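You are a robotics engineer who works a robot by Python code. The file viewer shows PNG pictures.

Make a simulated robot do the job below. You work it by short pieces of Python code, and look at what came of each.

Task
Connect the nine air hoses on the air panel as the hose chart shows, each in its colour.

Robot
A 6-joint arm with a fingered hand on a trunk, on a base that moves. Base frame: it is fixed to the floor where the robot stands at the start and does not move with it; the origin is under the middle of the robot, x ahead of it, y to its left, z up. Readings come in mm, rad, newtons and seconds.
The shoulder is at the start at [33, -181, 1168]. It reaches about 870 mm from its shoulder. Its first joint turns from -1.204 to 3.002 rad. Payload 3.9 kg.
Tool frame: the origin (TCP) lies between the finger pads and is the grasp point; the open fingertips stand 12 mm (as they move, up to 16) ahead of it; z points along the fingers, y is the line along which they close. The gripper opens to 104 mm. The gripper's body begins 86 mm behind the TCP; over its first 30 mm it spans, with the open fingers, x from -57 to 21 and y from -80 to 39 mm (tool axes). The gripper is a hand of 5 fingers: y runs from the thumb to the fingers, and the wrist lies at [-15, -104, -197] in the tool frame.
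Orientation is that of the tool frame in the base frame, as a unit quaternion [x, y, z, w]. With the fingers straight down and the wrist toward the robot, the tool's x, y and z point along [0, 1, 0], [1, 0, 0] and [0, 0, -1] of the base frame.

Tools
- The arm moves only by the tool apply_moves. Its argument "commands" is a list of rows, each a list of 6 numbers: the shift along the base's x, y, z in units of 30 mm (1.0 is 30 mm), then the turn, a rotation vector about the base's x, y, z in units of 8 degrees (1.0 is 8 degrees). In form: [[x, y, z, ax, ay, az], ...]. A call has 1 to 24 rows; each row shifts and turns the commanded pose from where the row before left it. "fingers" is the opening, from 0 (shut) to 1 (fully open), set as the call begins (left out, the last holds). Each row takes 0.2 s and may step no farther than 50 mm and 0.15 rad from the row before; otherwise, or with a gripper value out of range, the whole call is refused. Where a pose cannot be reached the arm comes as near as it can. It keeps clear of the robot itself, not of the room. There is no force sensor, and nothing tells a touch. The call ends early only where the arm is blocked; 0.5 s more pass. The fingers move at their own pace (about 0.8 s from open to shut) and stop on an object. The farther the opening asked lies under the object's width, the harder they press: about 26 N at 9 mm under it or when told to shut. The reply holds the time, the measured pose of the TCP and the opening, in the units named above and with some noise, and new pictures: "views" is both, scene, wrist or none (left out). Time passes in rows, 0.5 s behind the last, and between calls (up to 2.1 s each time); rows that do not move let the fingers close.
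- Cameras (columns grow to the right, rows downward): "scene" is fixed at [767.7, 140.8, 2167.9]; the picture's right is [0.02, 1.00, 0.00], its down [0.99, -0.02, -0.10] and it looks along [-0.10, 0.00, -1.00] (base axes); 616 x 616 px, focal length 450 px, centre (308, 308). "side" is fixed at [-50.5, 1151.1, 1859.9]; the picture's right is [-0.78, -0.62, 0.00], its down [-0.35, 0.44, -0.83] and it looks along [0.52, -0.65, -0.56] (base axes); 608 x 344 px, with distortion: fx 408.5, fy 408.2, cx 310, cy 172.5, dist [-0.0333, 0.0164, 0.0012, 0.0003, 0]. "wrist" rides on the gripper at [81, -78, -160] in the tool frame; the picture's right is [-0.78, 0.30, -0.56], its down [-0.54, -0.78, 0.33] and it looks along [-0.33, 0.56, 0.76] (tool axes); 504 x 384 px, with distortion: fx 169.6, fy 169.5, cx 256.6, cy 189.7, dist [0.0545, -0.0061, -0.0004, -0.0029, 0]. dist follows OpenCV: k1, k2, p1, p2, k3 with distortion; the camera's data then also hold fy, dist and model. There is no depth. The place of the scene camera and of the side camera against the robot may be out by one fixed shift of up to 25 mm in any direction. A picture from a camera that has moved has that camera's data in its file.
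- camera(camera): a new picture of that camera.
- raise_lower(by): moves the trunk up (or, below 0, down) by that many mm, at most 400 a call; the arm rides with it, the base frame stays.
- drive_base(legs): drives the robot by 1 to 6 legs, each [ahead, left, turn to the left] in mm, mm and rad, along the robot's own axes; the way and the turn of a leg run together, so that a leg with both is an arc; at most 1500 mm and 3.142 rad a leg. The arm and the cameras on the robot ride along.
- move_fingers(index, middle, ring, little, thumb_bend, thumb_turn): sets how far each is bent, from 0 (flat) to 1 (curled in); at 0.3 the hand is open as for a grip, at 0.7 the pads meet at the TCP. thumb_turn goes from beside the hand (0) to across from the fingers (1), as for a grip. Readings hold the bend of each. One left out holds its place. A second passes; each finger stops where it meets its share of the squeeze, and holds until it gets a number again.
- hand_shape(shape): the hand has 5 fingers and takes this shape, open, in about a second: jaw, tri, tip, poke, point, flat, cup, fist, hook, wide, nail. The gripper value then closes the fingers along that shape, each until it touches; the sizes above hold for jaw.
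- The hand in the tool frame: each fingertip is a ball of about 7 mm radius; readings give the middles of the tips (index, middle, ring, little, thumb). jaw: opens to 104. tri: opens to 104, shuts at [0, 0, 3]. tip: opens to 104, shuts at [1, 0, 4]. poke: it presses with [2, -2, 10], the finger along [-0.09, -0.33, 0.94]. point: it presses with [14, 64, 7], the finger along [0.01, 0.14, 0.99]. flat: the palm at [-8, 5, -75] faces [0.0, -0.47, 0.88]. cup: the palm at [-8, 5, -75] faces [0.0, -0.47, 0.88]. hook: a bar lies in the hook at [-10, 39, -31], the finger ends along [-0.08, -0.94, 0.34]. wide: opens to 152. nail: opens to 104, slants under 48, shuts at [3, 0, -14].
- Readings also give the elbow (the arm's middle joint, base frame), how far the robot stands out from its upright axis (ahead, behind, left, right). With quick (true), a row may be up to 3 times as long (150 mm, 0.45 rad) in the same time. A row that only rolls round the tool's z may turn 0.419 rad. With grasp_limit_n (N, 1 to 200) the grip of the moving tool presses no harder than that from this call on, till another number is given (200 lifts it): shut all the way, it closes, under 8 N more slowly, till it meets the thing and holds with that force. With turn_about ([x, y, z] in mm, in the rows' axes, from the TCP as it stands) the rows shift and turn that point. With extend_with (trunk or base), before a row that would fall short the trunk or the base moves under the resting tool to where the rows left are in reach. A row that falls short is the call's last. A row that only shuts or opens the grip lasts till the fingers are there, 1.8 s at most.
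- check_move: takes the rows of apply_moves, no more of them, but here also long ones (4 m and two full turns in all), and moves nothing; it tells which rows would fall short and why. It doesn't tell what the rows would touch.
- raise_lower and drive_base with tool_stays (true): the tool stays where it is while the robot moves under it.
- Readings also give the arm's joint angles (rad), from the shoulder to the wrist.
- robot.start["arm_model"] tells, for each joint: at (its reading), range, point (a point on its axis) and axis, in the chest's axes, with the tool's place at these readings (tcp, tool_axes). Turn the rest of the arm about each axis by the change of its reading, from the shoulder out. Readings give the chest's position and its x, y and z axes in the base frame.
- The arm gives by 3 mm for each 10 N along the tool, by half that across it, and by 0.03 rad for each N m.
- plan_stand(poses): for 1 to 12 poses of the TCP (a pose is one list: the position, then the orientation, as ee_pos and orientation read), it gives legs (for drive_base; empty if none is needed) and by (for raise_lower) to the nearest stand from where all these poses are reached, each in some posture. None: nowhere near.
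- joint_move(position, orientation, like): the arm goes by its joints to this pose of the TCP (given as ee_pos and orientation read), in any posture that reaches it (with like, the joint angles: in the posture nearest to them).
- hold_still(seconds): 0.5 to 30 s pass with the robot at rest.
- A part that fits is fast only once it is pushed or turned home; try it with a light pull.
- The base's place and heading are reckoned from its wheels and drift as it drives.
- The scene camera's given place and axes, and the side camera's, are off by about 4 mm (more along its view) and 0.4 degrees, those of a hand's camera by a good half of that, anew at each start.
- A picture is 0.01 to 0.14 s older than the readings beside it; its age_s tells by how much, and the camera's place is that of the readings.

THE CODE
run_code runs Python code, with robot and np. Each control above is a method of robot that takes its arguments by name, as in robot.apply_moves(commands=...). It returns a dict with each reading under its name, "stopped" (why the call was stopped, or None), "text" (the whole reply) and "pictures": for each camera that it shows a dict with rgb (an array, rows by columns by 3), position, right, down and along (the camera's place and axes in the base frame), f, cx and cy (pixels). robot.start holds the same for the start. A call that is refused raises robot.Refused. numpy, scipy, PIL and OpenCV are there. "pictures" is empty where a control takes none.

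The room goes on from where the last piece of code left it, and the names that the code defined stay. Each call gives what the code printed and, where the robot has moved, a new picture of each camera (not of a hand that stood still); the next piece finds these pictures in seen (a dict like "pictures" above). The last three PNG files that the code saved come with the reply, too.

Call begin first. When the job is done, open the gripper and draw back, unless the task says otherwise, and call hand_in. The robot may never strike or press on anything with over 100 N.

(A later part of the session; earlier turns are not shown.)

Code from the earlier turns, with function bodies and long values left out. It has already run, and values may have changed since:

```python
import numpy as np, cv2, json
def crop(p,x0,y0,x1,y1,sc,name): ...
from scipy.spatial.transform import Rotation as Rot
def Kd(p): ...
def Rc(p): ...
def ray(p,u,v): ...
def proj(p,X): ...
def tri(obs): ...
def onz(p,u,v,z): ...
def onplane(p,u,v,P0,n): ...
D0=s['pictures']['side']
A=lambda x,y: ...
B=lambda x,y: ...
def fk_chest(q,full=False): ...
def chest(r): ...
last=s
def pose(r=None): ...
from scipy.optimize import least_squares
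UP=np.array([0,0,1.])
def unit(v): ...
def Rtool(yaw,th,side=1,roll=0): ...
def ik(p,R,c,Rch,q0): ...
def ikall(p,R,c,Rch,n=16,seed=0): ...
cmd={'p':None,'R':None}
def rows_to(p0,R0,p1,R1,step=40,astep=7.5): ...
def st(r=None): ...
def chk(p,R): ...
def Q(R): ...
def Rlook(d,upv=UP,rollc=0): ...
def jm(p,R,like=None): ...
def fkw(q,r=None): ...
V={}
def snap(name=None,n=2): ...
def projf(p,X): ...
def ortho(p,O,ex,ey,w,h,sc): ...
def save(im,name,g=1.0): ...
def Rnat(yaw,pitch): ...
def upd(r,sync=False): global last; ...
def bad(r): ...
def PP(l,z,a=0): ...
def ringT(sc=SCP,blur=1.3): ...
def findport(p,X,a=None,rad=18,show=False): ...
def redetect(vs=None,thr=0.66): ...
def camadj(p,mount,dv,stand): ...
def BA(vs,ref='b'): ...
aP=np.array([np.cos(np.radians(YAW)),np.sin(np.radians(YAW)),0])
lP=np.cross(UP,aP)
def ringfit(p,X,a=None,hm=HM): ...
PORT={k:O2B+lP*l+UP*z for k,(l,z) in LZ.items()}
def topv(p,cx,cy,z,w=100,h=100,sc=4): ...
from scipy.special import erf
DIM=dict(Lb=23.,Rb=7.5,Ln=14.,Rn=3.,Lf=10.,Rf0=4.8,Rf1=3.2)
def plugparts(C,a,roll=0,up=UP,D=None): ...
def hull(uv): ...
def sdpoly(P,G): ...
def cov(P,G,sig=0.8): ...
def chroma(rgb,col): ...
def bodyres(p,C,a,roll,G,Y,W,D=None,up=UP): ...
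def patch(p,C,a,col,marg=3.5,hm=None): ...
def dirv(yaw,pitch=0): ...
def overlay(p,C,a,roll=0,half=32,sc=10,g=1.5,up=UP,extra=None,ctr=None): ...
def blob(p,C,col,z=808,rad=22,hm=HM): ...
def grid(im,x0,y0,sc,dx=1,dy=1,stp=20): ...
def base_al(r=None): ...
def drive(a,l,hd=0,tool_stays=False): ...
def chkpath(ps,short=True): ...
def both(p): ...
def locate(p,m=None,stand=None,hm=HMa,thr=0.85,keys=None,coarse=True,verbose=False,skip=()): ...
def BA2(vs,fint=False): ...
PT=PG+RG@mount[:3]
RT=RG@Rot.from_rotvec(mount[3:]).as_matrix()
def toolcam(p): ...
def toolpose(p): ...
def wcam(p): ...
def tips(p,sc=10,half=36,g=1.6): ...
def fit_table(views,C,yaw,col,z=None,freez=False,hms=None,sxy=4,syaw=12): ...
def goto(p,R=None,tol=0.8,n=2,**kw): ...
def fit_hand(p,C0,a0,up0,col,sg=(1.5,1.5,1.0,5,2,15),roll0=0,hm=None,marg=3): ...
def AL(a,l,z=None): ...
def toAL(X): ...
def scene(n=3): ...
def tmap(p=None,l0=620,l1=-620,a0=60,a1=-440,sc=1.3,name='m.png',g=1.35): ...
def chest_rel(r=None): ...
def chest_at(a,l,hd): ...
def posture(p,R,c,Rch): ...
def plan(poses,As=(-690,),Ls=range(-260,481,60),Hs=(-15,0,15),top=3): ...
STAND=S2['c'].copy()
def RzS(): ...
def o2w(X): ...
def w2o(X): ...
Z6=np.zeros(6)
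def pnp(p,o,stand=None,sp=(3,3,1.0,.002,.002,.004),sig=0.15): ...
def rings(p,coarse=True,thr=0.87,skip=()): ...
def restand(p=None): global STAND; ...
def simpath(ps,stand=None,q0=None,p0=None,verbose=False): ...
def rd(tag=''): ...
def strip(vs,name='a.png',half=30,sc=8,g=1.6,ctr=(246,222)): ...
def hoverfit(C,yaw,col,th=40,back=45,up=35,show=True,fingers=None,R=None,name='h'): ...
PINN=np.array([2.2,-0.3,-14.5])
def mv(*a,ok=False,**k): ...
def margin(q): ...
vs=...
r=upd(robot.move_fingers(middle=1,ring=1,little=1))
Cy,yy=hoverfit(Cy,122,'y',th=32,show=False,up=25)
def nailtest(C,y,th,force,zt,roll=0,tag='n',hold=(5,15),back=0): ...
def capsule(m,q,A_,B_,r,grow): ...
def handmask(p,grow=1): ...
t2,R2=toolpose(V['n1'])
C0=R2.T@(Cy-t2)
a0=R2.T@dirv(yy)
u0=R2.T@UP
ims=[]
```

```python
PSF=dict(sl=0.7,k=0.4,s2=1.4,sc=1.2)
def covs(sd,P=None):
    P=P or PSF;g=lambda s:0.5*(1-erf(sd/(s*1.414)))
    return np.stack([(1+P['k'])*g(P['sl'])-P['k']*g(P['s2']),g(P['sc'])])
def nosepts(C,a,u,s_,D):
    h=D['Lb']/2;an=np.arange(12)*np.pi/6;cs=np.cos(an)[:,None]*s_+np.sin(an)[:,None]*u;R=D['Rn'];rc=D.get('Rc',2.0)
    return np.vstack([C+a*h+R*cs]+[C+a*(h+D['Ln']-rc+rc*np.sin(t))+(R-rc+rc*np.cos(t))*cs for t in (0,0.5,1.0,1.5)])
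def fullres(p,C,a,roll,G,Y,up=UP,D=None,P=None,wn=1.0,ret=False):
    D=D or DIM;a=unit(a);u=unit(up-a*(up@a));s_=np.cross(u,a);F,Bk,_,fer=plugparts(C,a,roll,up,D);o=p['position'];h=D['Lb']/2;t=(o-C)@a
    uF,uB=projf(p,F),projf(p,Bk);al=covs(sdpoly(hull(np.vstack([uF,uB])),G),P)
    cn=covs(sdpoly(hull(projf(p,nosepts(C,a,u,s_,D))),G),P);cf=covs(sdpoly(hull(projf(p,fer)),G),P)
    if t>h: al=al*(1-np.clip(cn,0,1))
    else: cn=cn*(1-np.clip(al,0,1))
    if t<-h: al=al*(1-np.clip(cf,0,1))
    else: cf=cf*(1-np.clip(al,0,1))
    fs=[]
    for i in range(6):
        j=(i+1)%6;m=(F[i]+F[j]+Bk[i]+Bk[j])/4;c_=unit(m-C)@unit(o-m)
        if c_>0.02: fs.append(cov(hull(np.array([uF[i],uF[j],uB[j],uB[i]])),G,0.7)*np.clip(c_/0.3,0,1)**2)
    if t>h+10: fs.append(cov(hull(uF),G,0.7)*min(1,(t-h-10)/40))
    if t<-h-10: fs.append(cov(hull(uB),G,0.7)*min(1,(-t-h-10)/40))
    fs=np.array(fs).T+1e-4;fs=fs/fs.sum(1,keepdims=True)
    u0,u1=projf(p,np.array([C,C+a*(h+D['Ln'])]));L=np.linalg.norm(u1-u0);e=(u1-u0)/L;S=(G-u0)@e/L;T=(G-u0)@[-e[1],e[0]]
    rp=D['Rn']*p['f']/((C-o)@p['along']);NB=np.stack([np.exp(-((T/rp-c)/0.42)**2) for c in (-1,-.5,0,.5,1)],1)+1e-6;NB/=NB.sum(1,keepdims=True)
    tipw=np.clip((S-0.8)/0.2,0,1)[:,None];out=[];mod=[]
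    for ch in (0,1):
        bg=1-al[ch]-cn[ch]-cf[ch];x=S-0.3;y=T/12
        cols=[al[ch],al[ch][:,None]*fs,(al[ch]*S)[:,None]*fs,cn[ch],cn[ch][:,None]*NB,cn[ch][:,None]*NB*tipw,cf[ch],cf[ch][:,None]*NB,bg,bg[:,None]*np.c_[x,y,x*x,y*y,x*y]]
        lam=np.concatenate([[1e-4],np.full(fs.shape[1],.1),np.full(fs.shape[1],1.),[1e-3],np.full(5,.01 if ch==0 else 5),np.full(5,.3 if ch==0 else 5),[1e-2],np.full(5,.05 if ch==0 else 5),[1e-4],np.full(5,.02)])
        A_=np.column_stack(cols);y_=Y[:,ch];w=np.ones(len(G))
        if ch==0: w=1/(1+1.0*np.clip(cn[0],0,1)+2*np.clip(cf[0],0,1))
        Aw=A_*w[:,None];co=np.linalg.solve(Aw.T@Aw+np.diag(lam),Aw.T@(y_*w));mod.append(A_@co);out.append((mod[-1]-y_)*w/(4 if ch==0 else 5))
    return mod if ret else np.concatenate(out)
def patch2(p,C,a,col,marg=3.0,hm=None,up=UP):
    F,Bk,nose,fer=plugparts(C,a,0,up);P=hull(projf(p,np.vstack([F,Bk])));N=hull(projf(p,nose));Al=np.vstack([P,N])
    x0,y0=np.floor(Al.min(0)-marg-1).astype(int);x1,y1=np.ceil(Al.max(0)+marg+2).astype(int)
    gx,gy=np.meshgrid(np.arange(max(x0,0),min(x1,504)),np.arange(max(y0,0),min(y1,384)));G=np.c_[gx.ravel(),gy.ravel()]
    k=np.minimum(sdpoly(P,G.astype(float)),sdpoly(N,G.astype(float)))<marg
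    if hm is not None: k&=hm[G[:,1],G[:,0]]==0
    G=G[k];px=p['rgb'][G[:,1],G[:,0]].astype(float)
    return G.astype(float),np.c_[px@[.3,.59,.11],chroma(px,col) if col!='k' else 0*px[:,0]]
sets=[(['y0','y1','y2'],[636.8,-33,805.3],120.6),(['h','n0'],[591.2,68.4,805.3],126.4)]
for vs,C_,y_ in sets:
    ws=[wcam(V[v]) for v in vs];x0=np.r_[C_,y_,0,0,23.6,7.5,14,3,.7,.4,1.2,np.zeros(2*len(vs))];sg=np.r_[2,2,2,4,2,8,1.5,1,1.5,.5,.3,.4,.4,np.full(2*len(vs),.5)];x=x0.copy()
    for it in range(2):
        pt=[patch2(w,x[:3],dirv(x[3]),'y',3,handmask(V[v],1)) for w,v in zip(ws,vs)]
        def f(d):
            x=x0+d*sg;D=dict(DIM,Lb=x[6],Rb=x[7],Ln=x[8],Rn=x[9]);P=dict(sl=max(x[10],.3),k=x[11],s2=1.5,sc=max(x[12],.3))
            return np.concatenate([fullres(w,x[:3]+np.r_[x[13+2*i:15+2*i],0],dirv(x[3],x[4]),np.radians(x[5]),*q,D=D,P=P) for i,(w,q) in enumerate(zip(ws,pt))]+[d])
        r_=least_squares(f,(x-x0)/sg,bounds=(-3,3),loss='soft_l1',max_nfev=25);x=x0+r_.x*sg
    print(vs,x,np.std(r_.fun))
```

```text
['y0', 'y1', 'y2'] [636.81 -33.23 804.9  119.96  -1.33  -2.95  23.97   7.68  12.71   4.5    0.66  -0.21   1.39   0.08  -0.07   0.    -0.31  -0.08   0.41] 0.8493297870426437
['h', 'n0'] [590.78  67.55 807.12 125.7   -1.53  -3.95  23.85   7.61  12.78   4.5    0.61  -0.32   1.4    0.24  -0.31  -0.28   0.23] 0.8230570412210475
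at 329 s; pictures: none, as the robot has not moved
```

```python
DIM.update(Lb=23.9,Rb=7.6,Ln=14,Rn=3.2,Rc=2.4);PSF.update(sl=0.7,k=0.0,sc=1.35);LT=DIM['Lb']/2+DIM['Ln']
def fit_hand(p,C0,a0,up0,col,sg=(3,2,1.0,4,2,8),roll0=0,hm=None,d0=None,q=None):
    q=q or toolcam(p);hm=handmask(p,0.7) if hm is None else hm;sg=np.array(sg,float);a0=unit(a0);u0=unit(up0-a0*(up0@a0));s0=np.cross(u0,a0)
    def un(d):
        x=d*sg;y,pt=np.radians(x[3:5])
        return C0+a0*x[0]+s0*x[1]+u0*x[2],a0*np.cos(y)*np.cos(pt)+s0*np.sin(y)*np.cos(pt)+u0*np.sin(pt),np.radians(roll0+x[5])
    d=np.zeros(6) if d0 is None else np.array(d0)/sg
    if col!='k' and d0 is None:
        pt=patch(q,C0,a0,col,5,hm);d=least_squares(lambda d:np.r_[bodyres(q,*un(d),*pt,up=u0)/12,d],d,bounds=(-5,5),loss='soft_l1',max_nfev=12).x
    for it in range(3):
        C,a,ro=un(d);pt=patch2(q,C,a,col,3,hm,u0)
        r=least_squares(lambda d:np.r_[fullres(q,*un(d),*pt,up=u0)*0.6,d],d,bounds=(-5,5),loss='soft_l1',max_nfev=15);d=r.x
    return *un(d),d*sg,r.cost
def showfit(p,C,a,ro,u0,half=24,sc=12,g=1.5):
    return overlay(toolcam(p),C,a,ro,half=half,sc=sc,g=g,up=u0,ctr=(247,217))
ims=[]
for v in ('n0','n1','n2','n3','n4','n5'):
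    for sg in ((3,3,3,6,8,15),(3,3,0.7,5,0.7,8)):
        C,a,ro,x,cost=fit_hand(V[v],C0,a0,u0,'y',sg=sg);print(v,'d',x,'cost',round(cost),'nose',C+a*LT,projf(toolcam(V[v]),(C+a*LT)[None])[0])
    ims.append(showfit(V[v],C,a,ro,u0,sc=11))
save(np.vstack([np.hstack(ims[:3]),np.hstack(ims[3:])]),'a.png')
```

```text
n0 d [ 1.36 -1.01 -2.36  0.41  0.53 -4.65] cost 133 nose [25.24 -1.07  4.74] [231.29 213.33]
n0 d [ 0.83  0.05  0.19 -0.64 -1.44 -5.2 ] cost 138 nose [25.65 -1.65  3.05] [231.48 213.24]
n1 d [ 1.42 -1.79  1.75 -0.04  5.16 -9.43] cost 125 nose [28.49 -0.08 -0.54] [231.38 209.86]
n1 d [ 0.68 -0.76  3.5  -2.96  0.1  -7.79] cost 157 nose [27.63  0.21 -0.44] [232.11 210.05]
n2 d [ 1.12 -1.38  0.9   0.73  5.38 -7.16] cost 147 nose [27.83 -0.84 -0.06] [231.42 210.89]
n2 d [ 0.25 -0.16  3.5  -2.07  0.05 -6.83] cost 180 nose [27.27 -0.79 -0.64] [232.12 210.98]
n3 d [  1.25  -1.35   1.07  -0.54   4.74 -10.39] cost 133 nose [27.89 -0.29  0.11] [231.49 210.46]
n3 d [ 0.45 -0.16  3.5  -2.93  0.2  -9.89] cost 160 nose [27.47 -0.4  -0.6 ] [232.09 210.58]
n4 d [  1.23  -1.26   1.26  -0.54   4.84 -10.28] cost 142 nose [28.   -0.38 -0.1 ] [231.46 210.43]
n4 d [ 0.46 -0.15  3.5  -2.99  0.17 -9.69] cost 170 nose [27.46 -0.39 -0.59] [232.09 210.58]
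n5 d [ 1.29 -1.98  2.21 -0.25  5.38 -8.38] cost 163 nose [28.66  0.2  -1.1 ] [231.59 209.42]
n5 d [ 1.13 -1.94  2.21 -0.91  3.5  -8.12] cost 171 nose [28.13  0.46 -0.42] [231.81 209.62]
at 329 s; pictures: a.png
```

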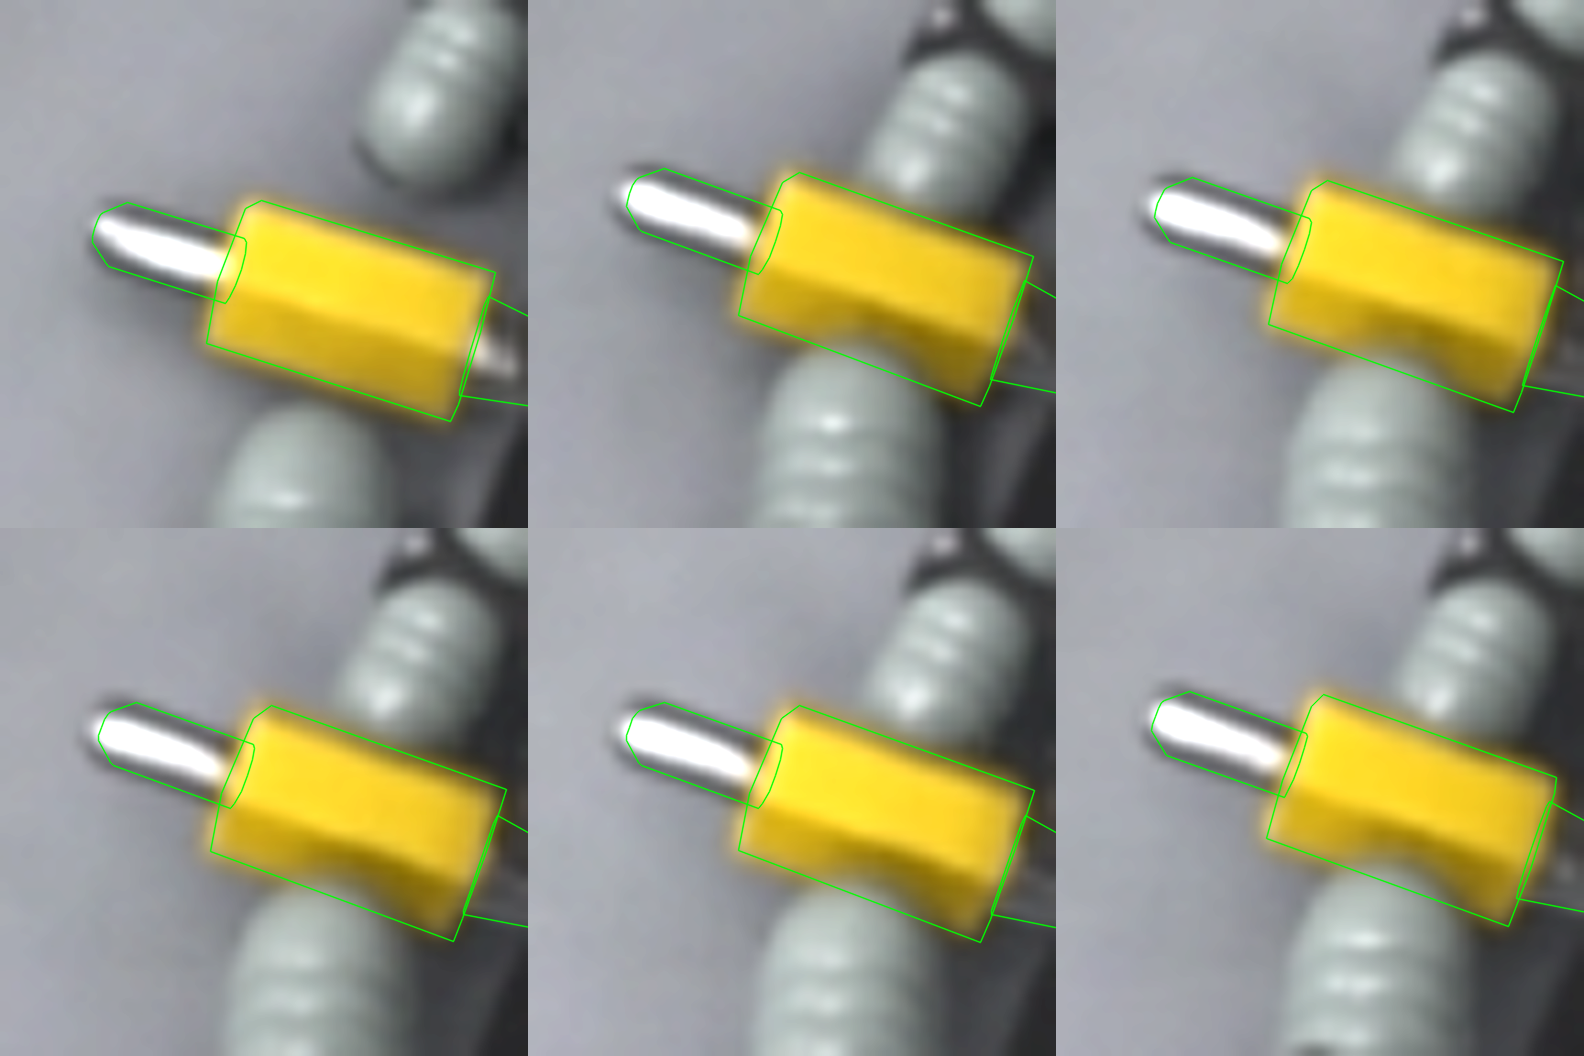

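```python
H={}
def sethold(C,a,ro,u0,col): H.update(C=C,a=a,ro=ro,u=u0,col=col)
C,a,ro,x,cost=fit_hand(V['n5'],C0,a0,u0,'y',sg=(3,3,3,6,8,15));sethold(C,a,ro,u0,'y');H['th']=32;H['C0'],H['a0']=C0,a0
def align(v,w):
    c=np.cross(v,w);s_=np.linalg.norm(c);return np.eye(3) if s_<1e-9 else Rot.from_rotvec(c/s_*np.arctan2(s_,v@w)).as_matrix()
def inspose(k,dist,roll,off=(0,0),part=1.0):
    """tool pose (odometry frame) with the nose tip dist mm before port k"""
    aO=RzS().T@aP;lO=RzS().T@lP;R=Rtool(np.degrees(np.arctan2(aO[1],aO[0])),H['th'],1,roll)
    R=Rot.from_rotvec(part*Rot.from_matrix(align(R@H['a'],aO)).as_rotvec()).as_matrix()@R
    return w2o(PORT[k])-aO*dist+lO*off[0]+UP*off[1]-R@(H['C']+H['a']*LT),R
ps=[(cmd['p']+UP*50,cmd['R']),(w2o(AL(-250,-200,930)),Rtool(70,32,1)),(w2o(AL(-200,-310,920)),Rtool(5,32,1,10)),inspose('VR',70,20),inspose('VR',-14,20)]
print(simpath(ps,verbose=True)[0]);print(chkpath(ps))
```

```text
[ 0.32  0.36  1.61  1.1  -1.51 -0.23]
[-0.07  0.68  2.09  0.58 -1.06  0.98]
[ 0.27  0.35  1.73 -0.15 -1.5   1.78]
[ 0.67  0.28  1.01 -0.06 -1.26  1.68]
[ 1.13  0.21  0.15 -0.23 -0.8   1.75]
[1.9, 1.21, 1.28, 1.9, -1.33]
would fall short: row 5 (row 5: the arm is stretched; short by 22.0 mm and 0.0 rad; the last pose is in reach with the trunk moved by -150.0 mm; with extend_with the robot looks for a place from which the rows are in reach)
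at 329 s; pictures: scene, wrist, side
```

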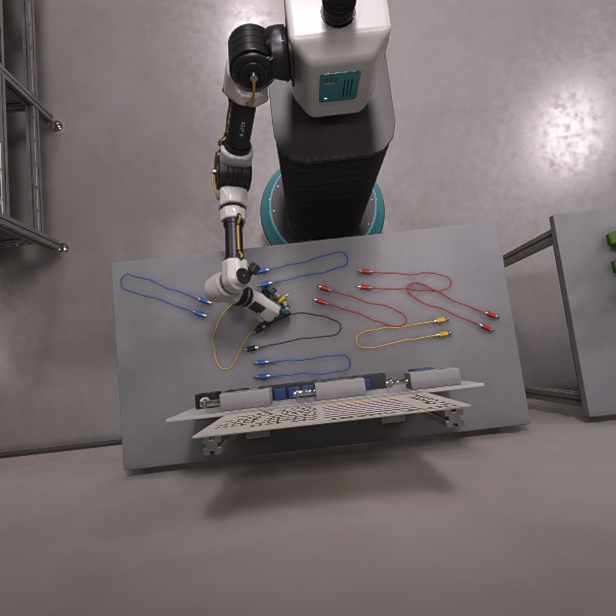

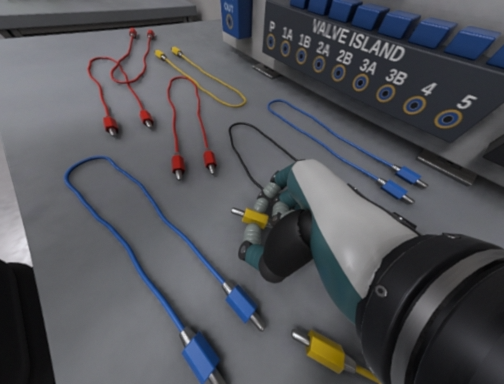

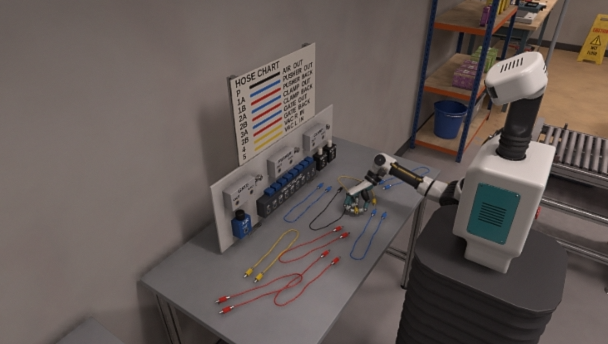

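```python
vs=['n5']
for i,(p,R) in enumerate(ps[:3]):
    mv(p,R,step=25,astep=6,settle=1,quiet=True);rd();snap('t%d'%i);vs.append('t%d'%i)
    if last['width']<5: break
strip(vs,ctr=(252,222));tmap()
```

```text
t 330.0 w 10.5 pos [589.4, 71.5, 860.9] [3.3, 11.9, -13.7] [2.3, -14.4, -15.3]
 t 333.6 w 10.5 pos [596.5, -44.3, 929.9] [4.1, 10.7, -13.9] [3.0, -14.2, -14.5]
 t 336.8 w 9.4 pos [656.7, -149.7, 919.1] [4.1, 10.7, -13.9] [3.0, -14.2, -14.5]
at 337 s; pictures: scene, wrist, side, a.png, m.png
```

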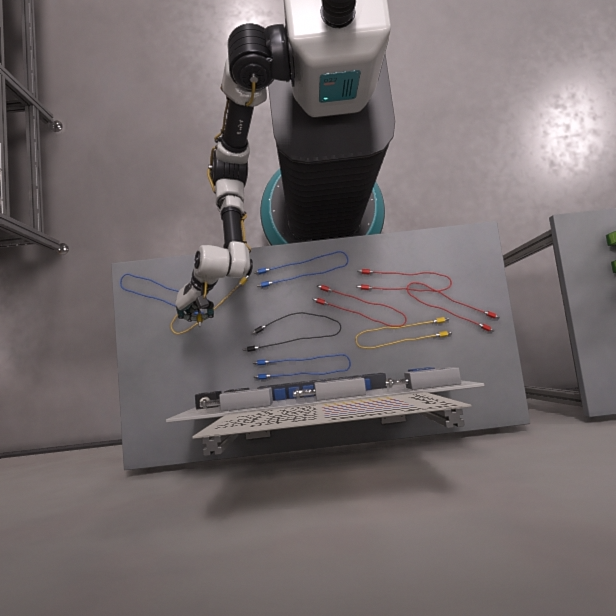

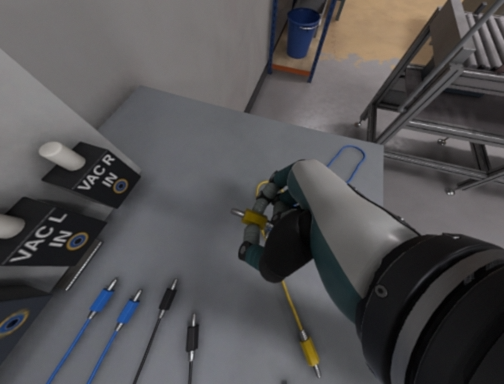

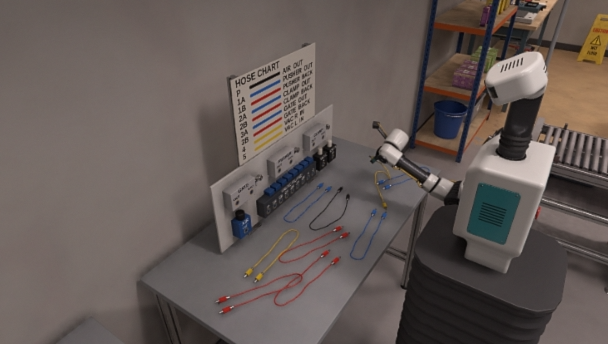

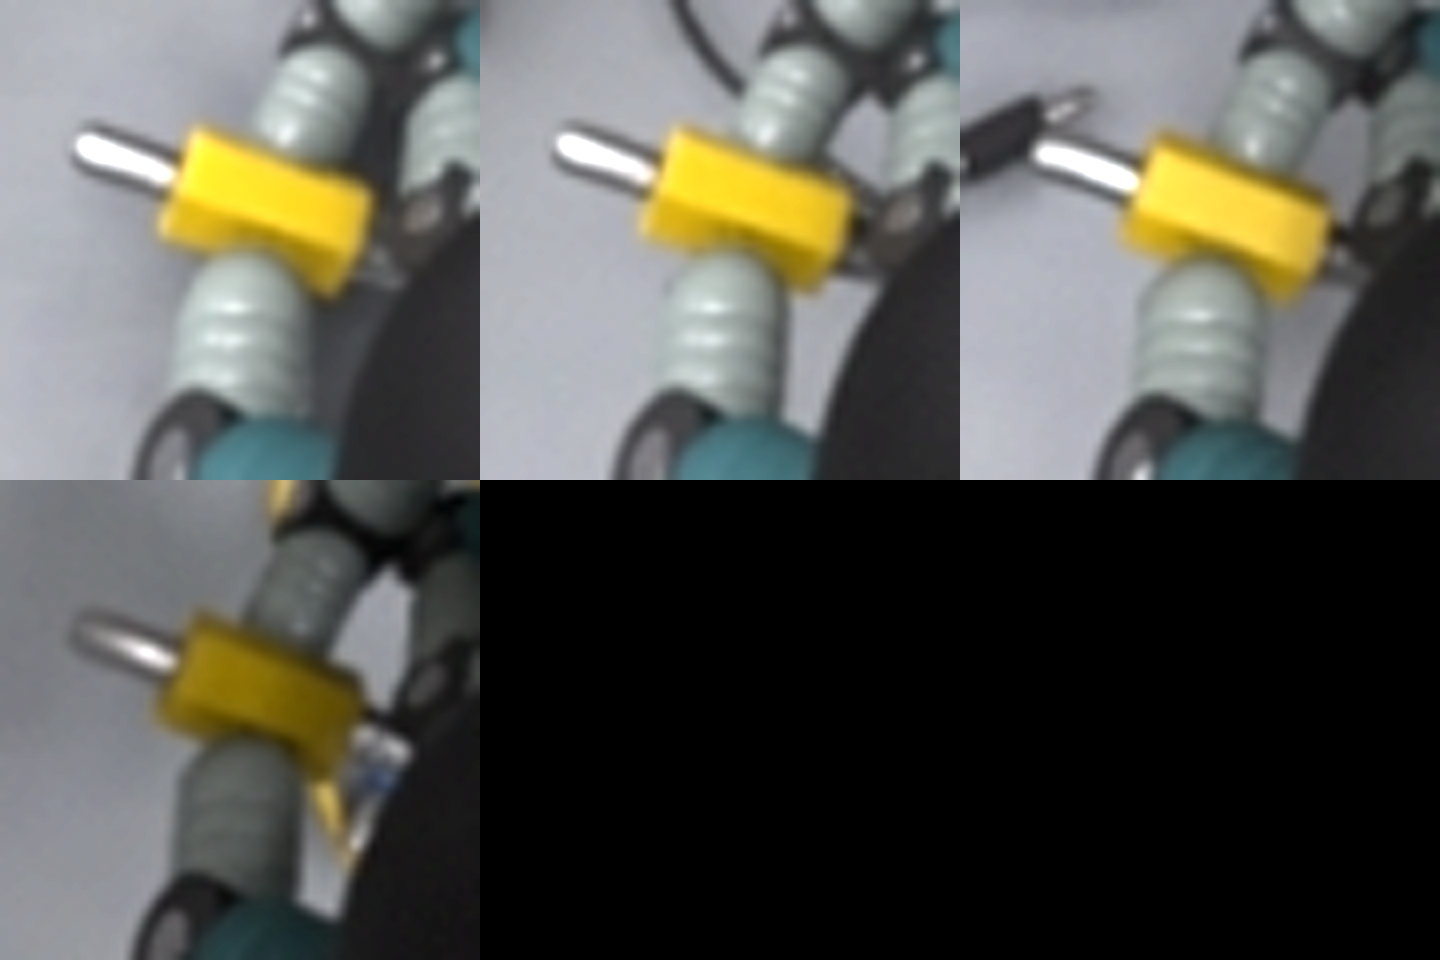

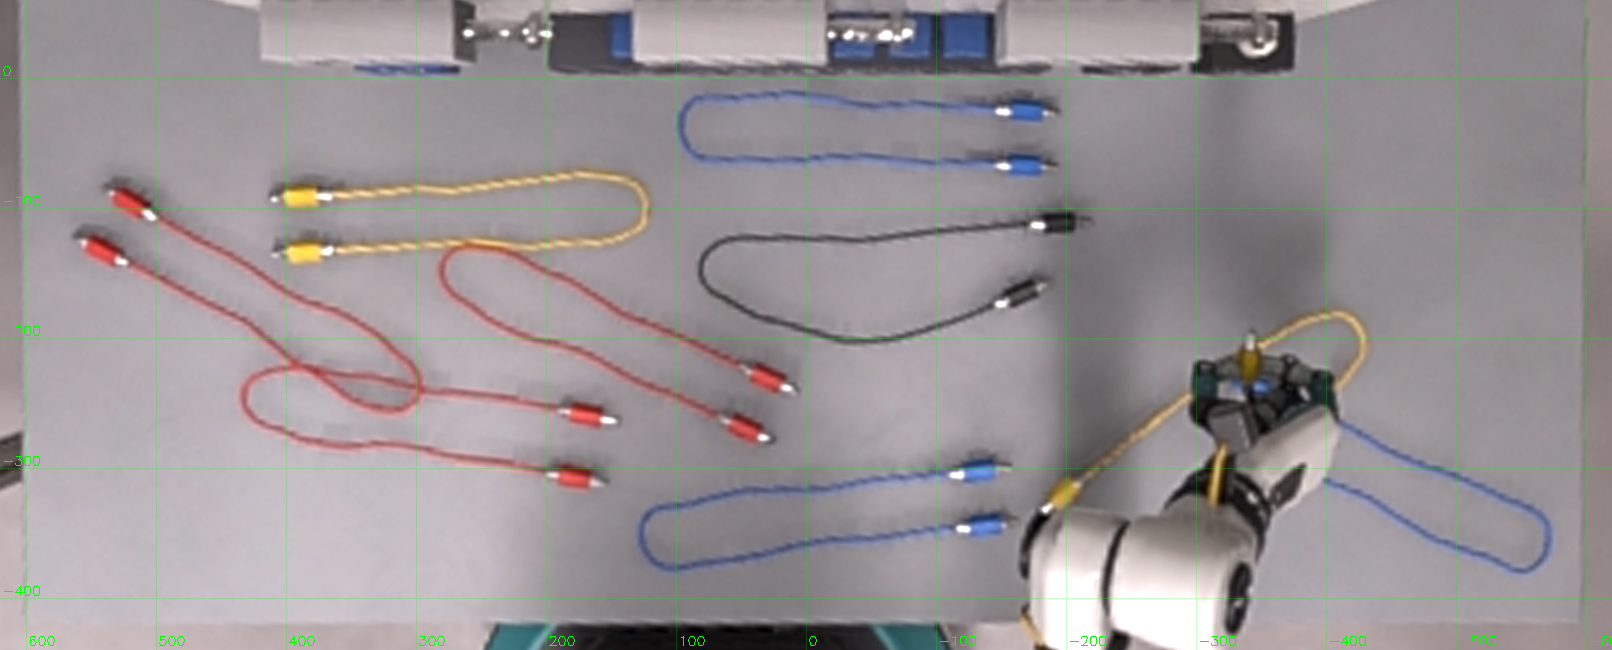

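```python
drive(-675,30,0,tool_stays=True);rd()
ps=[inspose('VR',90,20),inspose('VR',50,20),inspose('VR',-14,20)];print(simpath(ps,verbose=True)[0],chkpath(ps))
mv(*ps[0],step=25,settle=2,quiet=True);p=snap('i0',3);o=rings(p,thr=0.8);q,x,res,cv=pnp(p,o);print(list(o),np.array2string(x,precision=4),res.round(2).tolist(),np.sqrt(np.diag(cv)))
mv(*ps[1],step=25,settle=2,quiet=True);p=snap('i1',3);o=rings(p,thr=0.8);q,x,res,cv=pnp(p,o);print(list(o),np.array2string(x,precision=4),res.round(2).tolist(),np.sqrt(np.diag(cv)))
for v in ('i0','i1'):
    C,a,ro,x,cost=fit_hand(V[v],H['C0'],H['a0'],H['u'],'y',sg=(3,3,3,6,8,15));print(v,'d',x,'cost',round(cost),'nose',C+a*LT,projf(toolcam(V[v]),(C+a*LT)[None])[0])
save(showfit(V['i1'],C,a,ro,H['u']),'a.png')
```

```text
base a,l,hd [-677.9   32.6   -0.3]
 t 339.3 w 8.7 pos [655.9, -147.5, 920.5] [2.7, 10.8, -13.2] [4.0, -14.2, -15.0]
[ 0.42  0.16  1.45 -0.17 -1.46  1.75]
[ 0.55  0.14  1.25 -0.19 -1.38  1.75]
[ 0.81  0.11  0.8  -0.24 -1.2   1.78]
[1.62, 2.22, 1.3] every row is in reach
['VL', 'VR'] [-2.1272 -0.5198  0.4902  0.0002 -0.0002 -0.0004] [[-0.01, 0.02], [0.02, -0.02]] [0.29 0.31 0.47 0.   0.   0.  ]
['VL', 'VR'] [-2.5927 -0.6017  0.0381  0.     -0.     -0.0001] [[-0.0, 0.0], [0.01, -0.0]] [0.22 0.22 0.43 0.   0.   0.  ]
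i0 d [  1.42  -2.04  -0.11  -0.25   8.93 -15.65] cost 123 nose [28.22  0.27 -0.51] [231.7  209.72]
i1 d [  1.57  -1.79   0.8   -0.19   9.02 -17.23] cost 130 nose [28.85 -0.01 -1.24] [231.43 209.47]
at 342 s; pictures: scene, wrist, side, a.png
```

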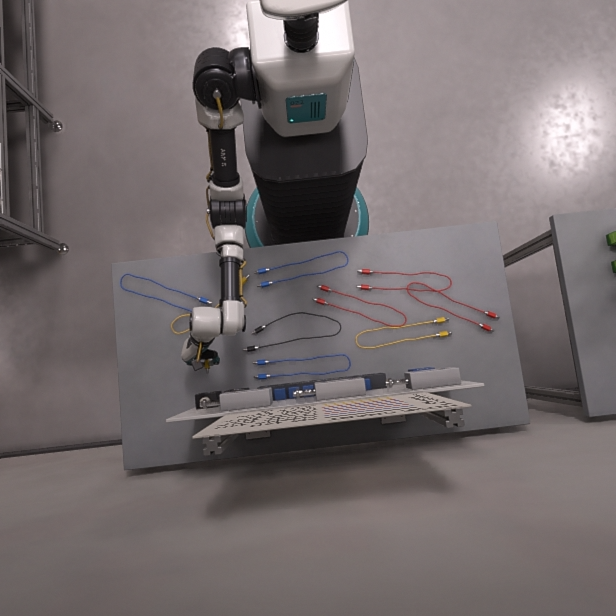

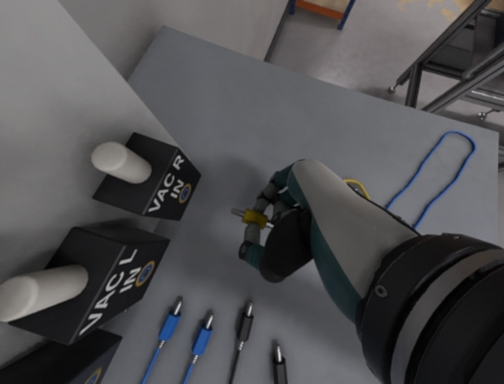

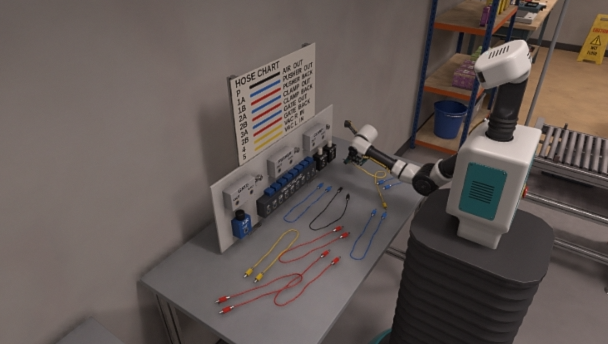

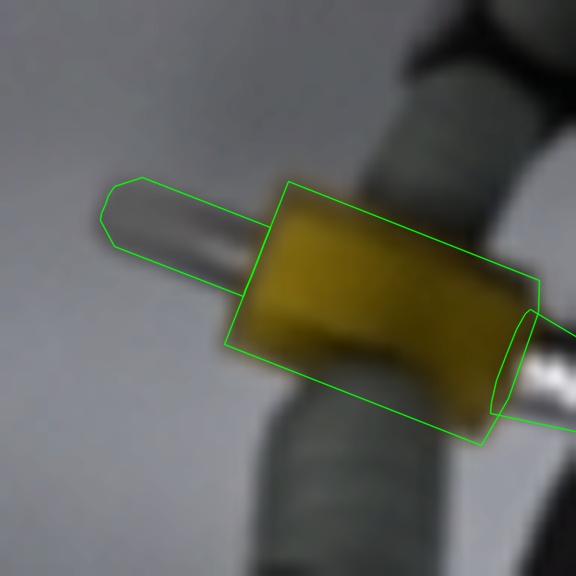

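```python
H['N']=np.array([28.55,0.1,-0.9]);H['C']=H['N']-H['a']*LT
COR=np.zeros(3)   # extra shift: true world = o2w(reading)+COR
def nose_world(p,q=None):
    if q is None:
        t,R=toolpose(p);return o2w(t+R@H['N'])+COR,RzS()@R@H['a']
    Rw=Rc(q)@RT.T;return q['position']+Rw@(H['N']-PT),Rw@H['a']
def rel(k,X): d=X-PORT[k];return np.array([d@aP,d@lP,d[2]])
def ringcor(k,p,thr=0.8):
    o=rings(p,thr=thr)
    if len(o)<1: return None
    q,x,res,cv=pnp(p,o);t,R=toolpose(p);Nq,_=nose_world(p,q);c=Nq-o2w(t+R@H['N'])
    print('  rings',list(o),'rms',res.std().round(2),'cor',c,'nose rel',rel(k,Nq));return c
def stepto(k,a_,off=(0,0),tol=0.5,n=3,name=None):
    """bring the nose to a_ mm along the port's axis (negative: before it)"""
    for i in range(n+1):
        p=snap(name,1);N,ax=nose_world(p);e=np.array([a_,off[0],off[1]])-rel(k,N)
        if i==n or(np.linalg.norm(e[1:])<tol and abs(e[0])<1.5): break
        mv(cmd['p']+RzS().T@(aP*e[0]+lP*e[1]+UP*e[2]),step=20,settle=2,quiet=True)
    print('  at',rel(k,N),'axis yaw/pitch',np.degrees([ax@lP,ax[2]]).round(1));return p
cs=[ringcor('VR',V[v]) for v in ('i0','i1')];COR=np.mean(cs,0)
p=stepto('VR',-25,name='i2');cs.append(ringcor('VR',snap('i2',3),0.7))
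COR=np.mean([c for c in cs if c is not None],0)
stepto('VR',-4,name='i3');p=snap('i3',3)
def portview(p,k,half=34,sc=12,g=2.0):
    t,R=toolpose(p);w=camadj(wcam(p),Z6,Z6,STAND);w['position']=w['position']+COR;an=np.linspace(0,2*np.pi,30)[:,None];cs=np.cos(an)*lP+np.sin(an)*UP
    N,ax=nose_world(p);return overlay(w,N-ax*LT,ax,half=half,sc=sc,g=g,extra=[PORT[k]+10.6*cs,PORT[k]+3.7*cs],ctr=(236,213))
save(np.hstack([portview(V['i2'],'VR'),portview(p,'VR')]),'a.png')
```

```text
rings ['VL', 'VR'] rms 0.02 cor [-2.13 -0.53  0.49] nose rel [-92.99   0.68   0.68]
  rings ['VL', 'VR'] rms 0.01 cor [-2.59 -0.61  0.04] nose rel [-52.48   0.15   0.47]
  at [-24.23   0.28  -0.47] axis yaw/pitch [-0.1  0.1]
  at [-3.96 -0.08  0.29] axis yaw/pitch [-0.1  0.1]
at 347 s; pictures: scene, wrist, side, a.png
```

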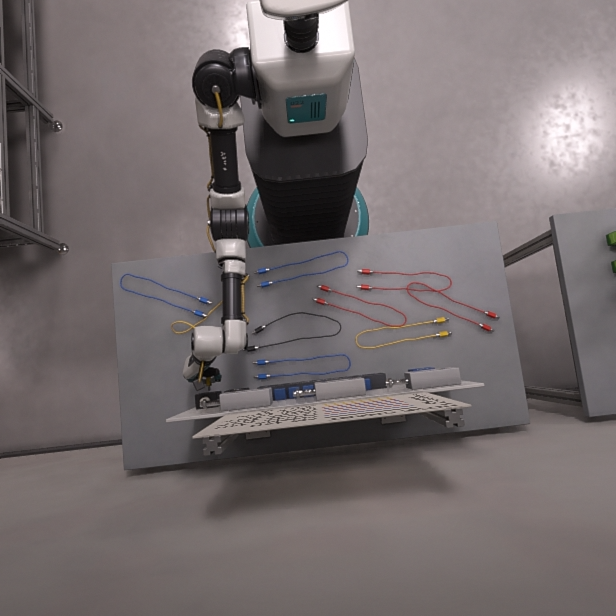

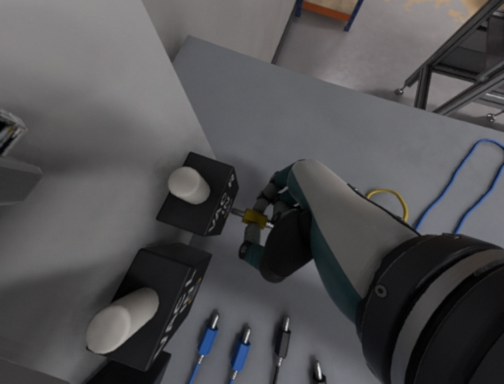

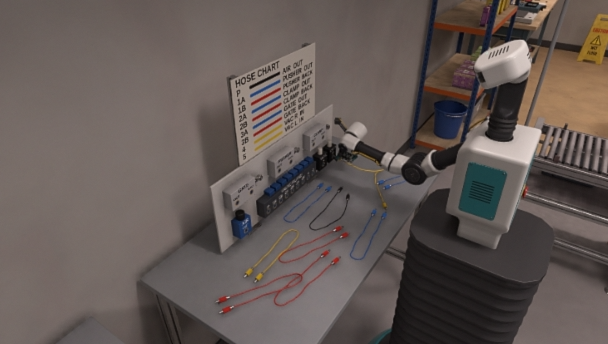

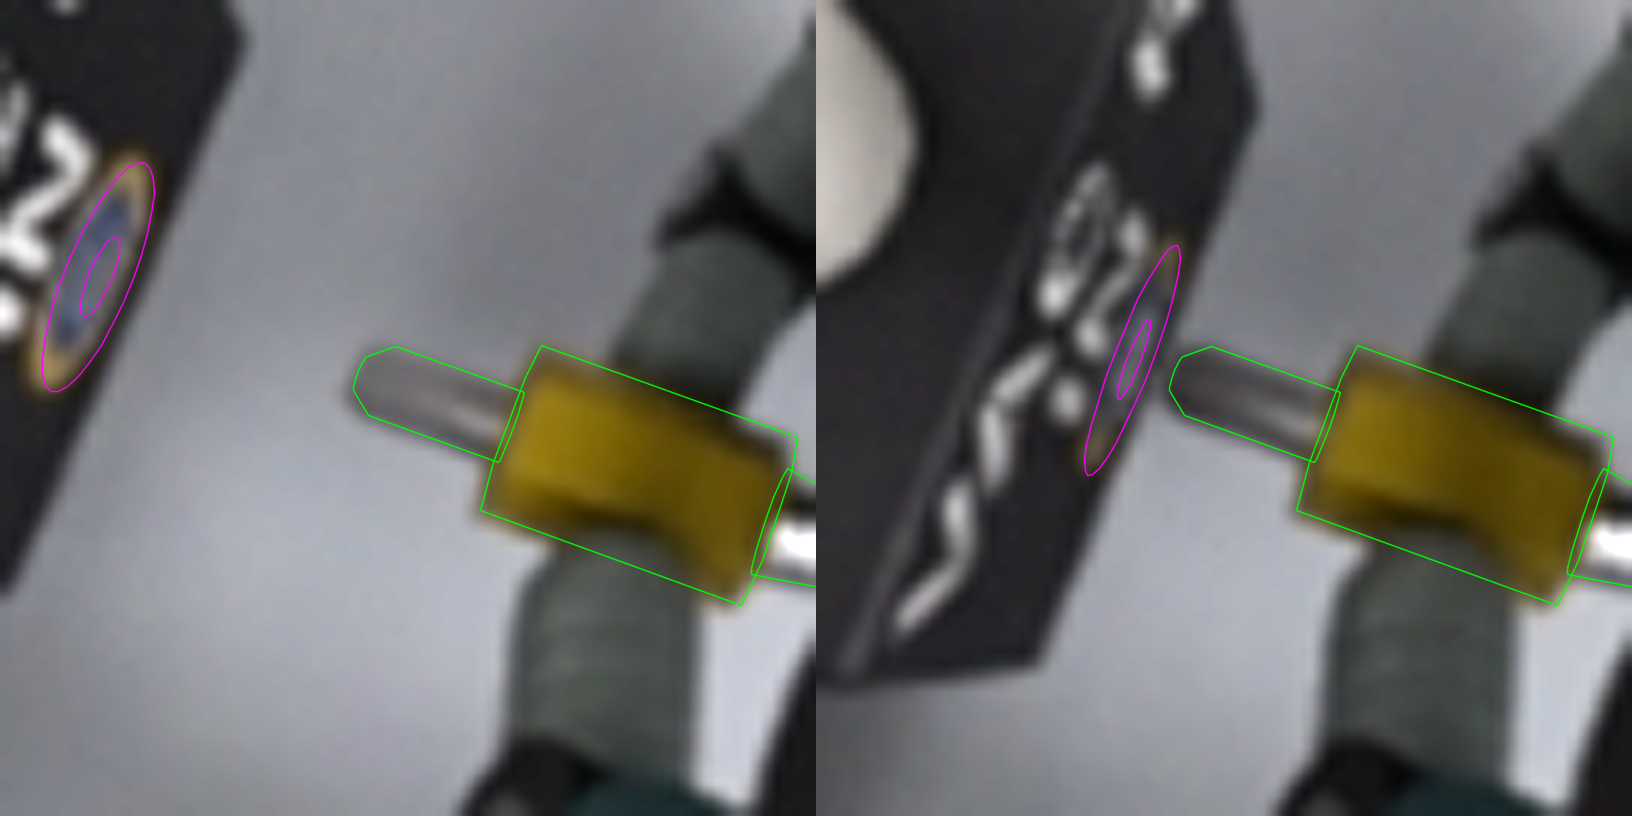

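```python
def shift(p0,p1,col):
    """shift of the plug body in the picture between two views (px)"""
    q=toolcam(p0);uv=projf(q,(H['C']-H['a']*3)[None])[0].round().astype(int);x0,y0=uv-12
    f=lambda p:cv2.GaussianBlur((chroma(p['rgb'],col) if col!='k' else p['rgb'].mean(2)).astype(np.float32),(0,0),0.5)
    A_=cv2.resize(f(p0)[y0:y0+25,x0:x0+25],None,fx=5,fy=5,interpolation=cv2.INTER_CUBIC);B_=cv2.resize(f(p1)[y0-8:y0+33,x0-8:x0+33],None,fx=5,fy=5,interpolation=cv2.INTER_CUBIC)
    m=cv2.matchTemplate(B_,A_,cv2.TM_CCOEFF_NORMED);j,i=np.unravel_index(m.argmax(),m.shape);return np.array([i/5-8,j/5-8]),round(float(m.max()),2)
def push(k,steps,tag='s',maxlag=3.5,ref=None):
    ref=ref or snap(tag+'r');aO=RzS().T@aP;a0=rel(k,nose_world(ref)[0])[0];tot=0;vs=[]
    for i,d in enumerate(steps):
        mv(cmd['p']+aO*d,settle=1,quiet=True);tot+=d;p=snap(tag+str(i));r=rel(k,nose_world(p)[0]);sh,sc=shift(ref,p,H['col']);vs.append(tag+str(i))
        print('  cmd',round(a0+tot,1),'at',r,'lag',round(a0+tot-r[0],1),'shift',sh,sc,'w',last['width'])
        if a0+tot-r[0]>maxlag or np.linalg.norm(sh)>2.5: break
    return vs
vs=push('VR',[3,3,3,3,3])
strip(vs,ctr=(240,215),g=2.2)
```

```text
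cmd -1.0 at [-0.91  0.49 -0.28] lag -0.0 shift [0. 0.] 1.0 w 8.9
  cmd 2.0 at [ 0.58  0.79 -0.43] lag 1.5 shift [1.  0.4] 1.0 w 8.9
  cmd 5.0 at [ 2.55 -1.17 -1.23] lag 2.5 shift [1.8 1. ] 0.99 w 8.1
  cmd 8.0 at [ 2.   -1.12 -1.44] lag 6.0 shift [2.6 1.4] 0.98 w 8.0
at 349 s; pictures: scene, wrist, side, a.png
```

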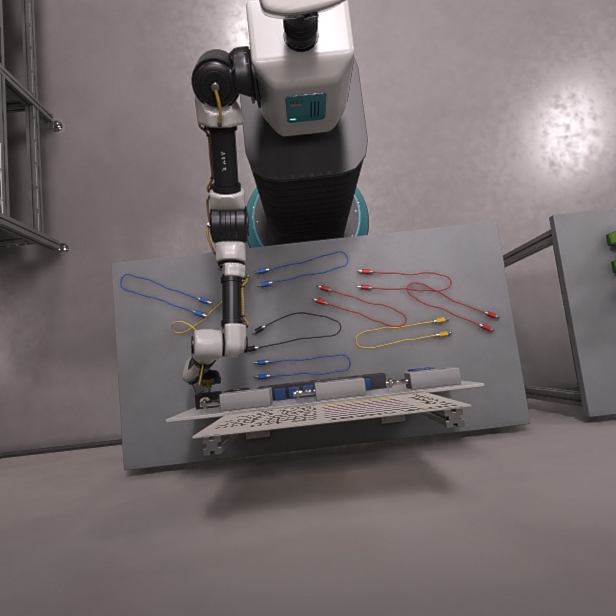

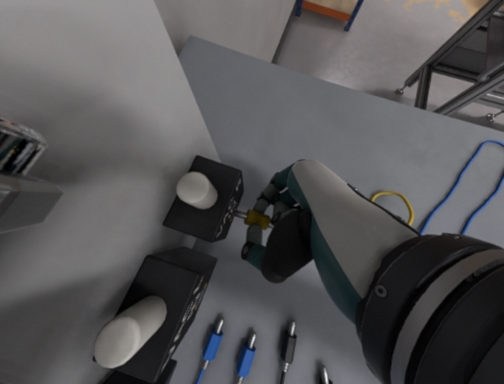

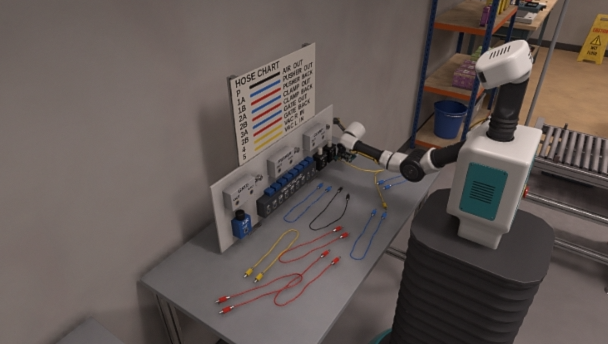

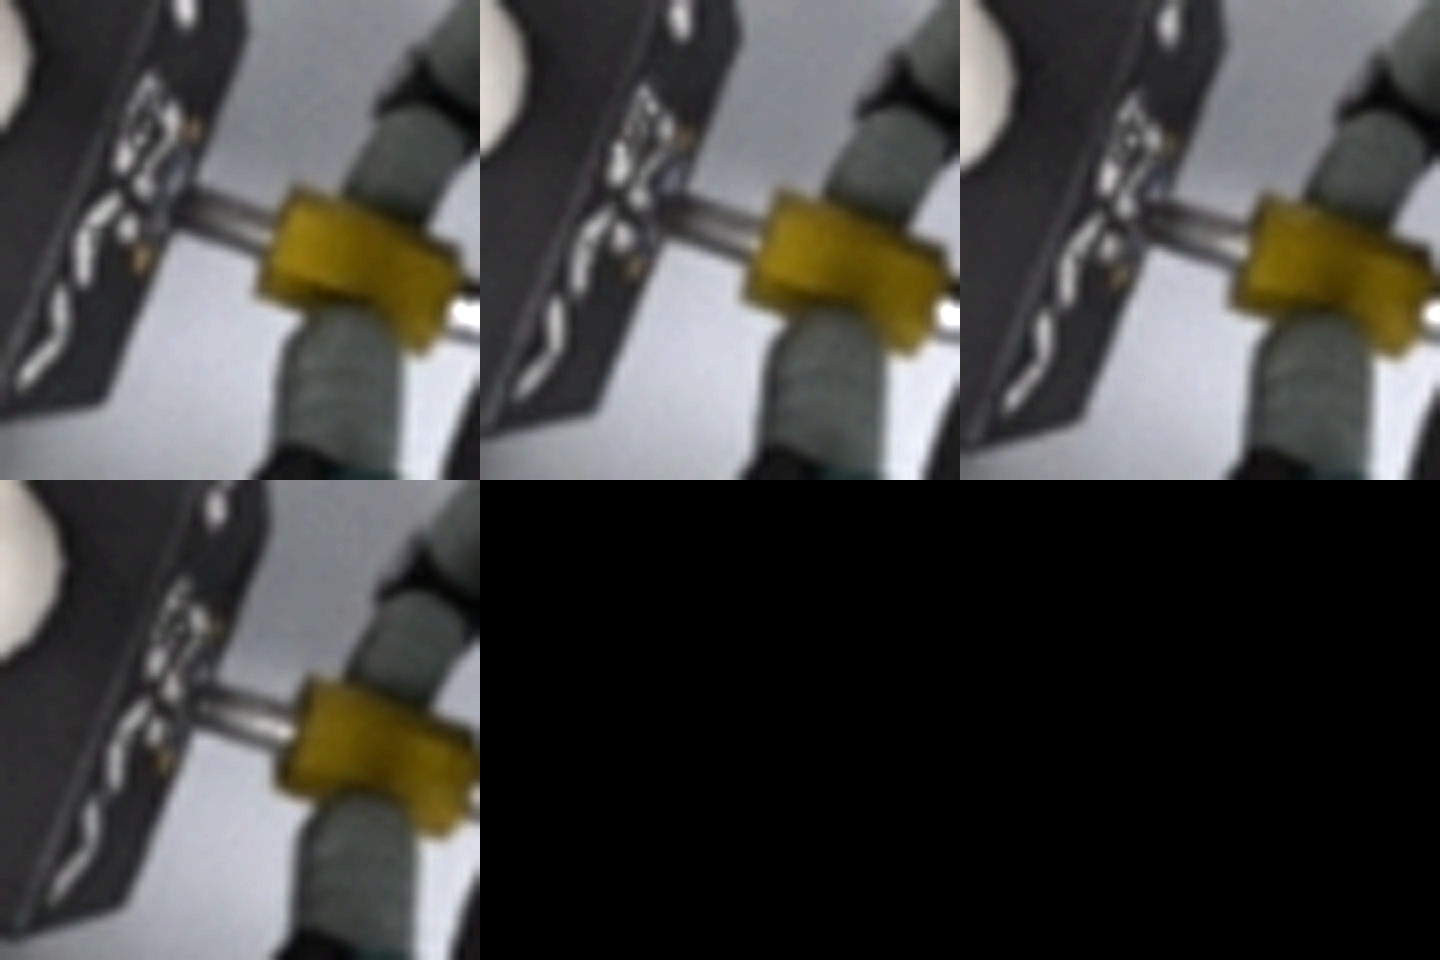

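```python
aO=RzS().T@aP
mv(cmd['p']-aO*14,step=5,settle=2,quiet=True);p=snap('i4',3);print(rel('VR',nose_world(p)[0]),shift(V['i3'],p,'y'));rd()
for v in ('i3','i4'):
    C,a,ro,x,cost=fit_hand(V[v],H['C0'],H['a0'],H['u'],'y',sg=(3,3,3,6,8,15));print(v,'d',x,'cost',round(cost),'nose',C+a*LT,projf(toolcam(V[v]),(C+a*LT)[None])[0])
Dn=dict(robot.camera(camera='side')['pictures']['side']);Dn['rgb']=np.mean([robot.camera(camera='side')['pictures']['side']['rgb'] for _ in range(6)],0).astype(np.uint8)
u,v=projf(D0,PORT['VR'][None])[0].round().astype(int)
im=cv2.resize(Dn['rgb'][v-20:v+20,u-15:u+35],None,fx=16,fy=16,interpolation=cv2.INTER_CUBIC);save(im,'b.png',2.5)
save(np.hstack([portview(V['i3'],'VR'),portview(p,'VR')]),'a.png')
```

```text
[-5.64  1.2   0.25] (array([-0.4,  0.4]), 0.99)
 t 350.5 w 8.1 pos [826.6, -135.4, 860.3] [4.0, 10.1, -14.0] [4.6, -14.1, -15.8]
i3 d [  1.64  -0.5    4.19   2.55  10.05 -19.92] cost 175 nose [30.86 -2.52 -4.52] [230.33 209.77]
i4 d [  1.96  -1.01   1.57  -1.61  11.69 -21.12] cost 227 nose [30.02 -0.16 -2.82] [231.13 208.66]
at 351 s; pictures: scene, wrist, side, b.png, a.png
```

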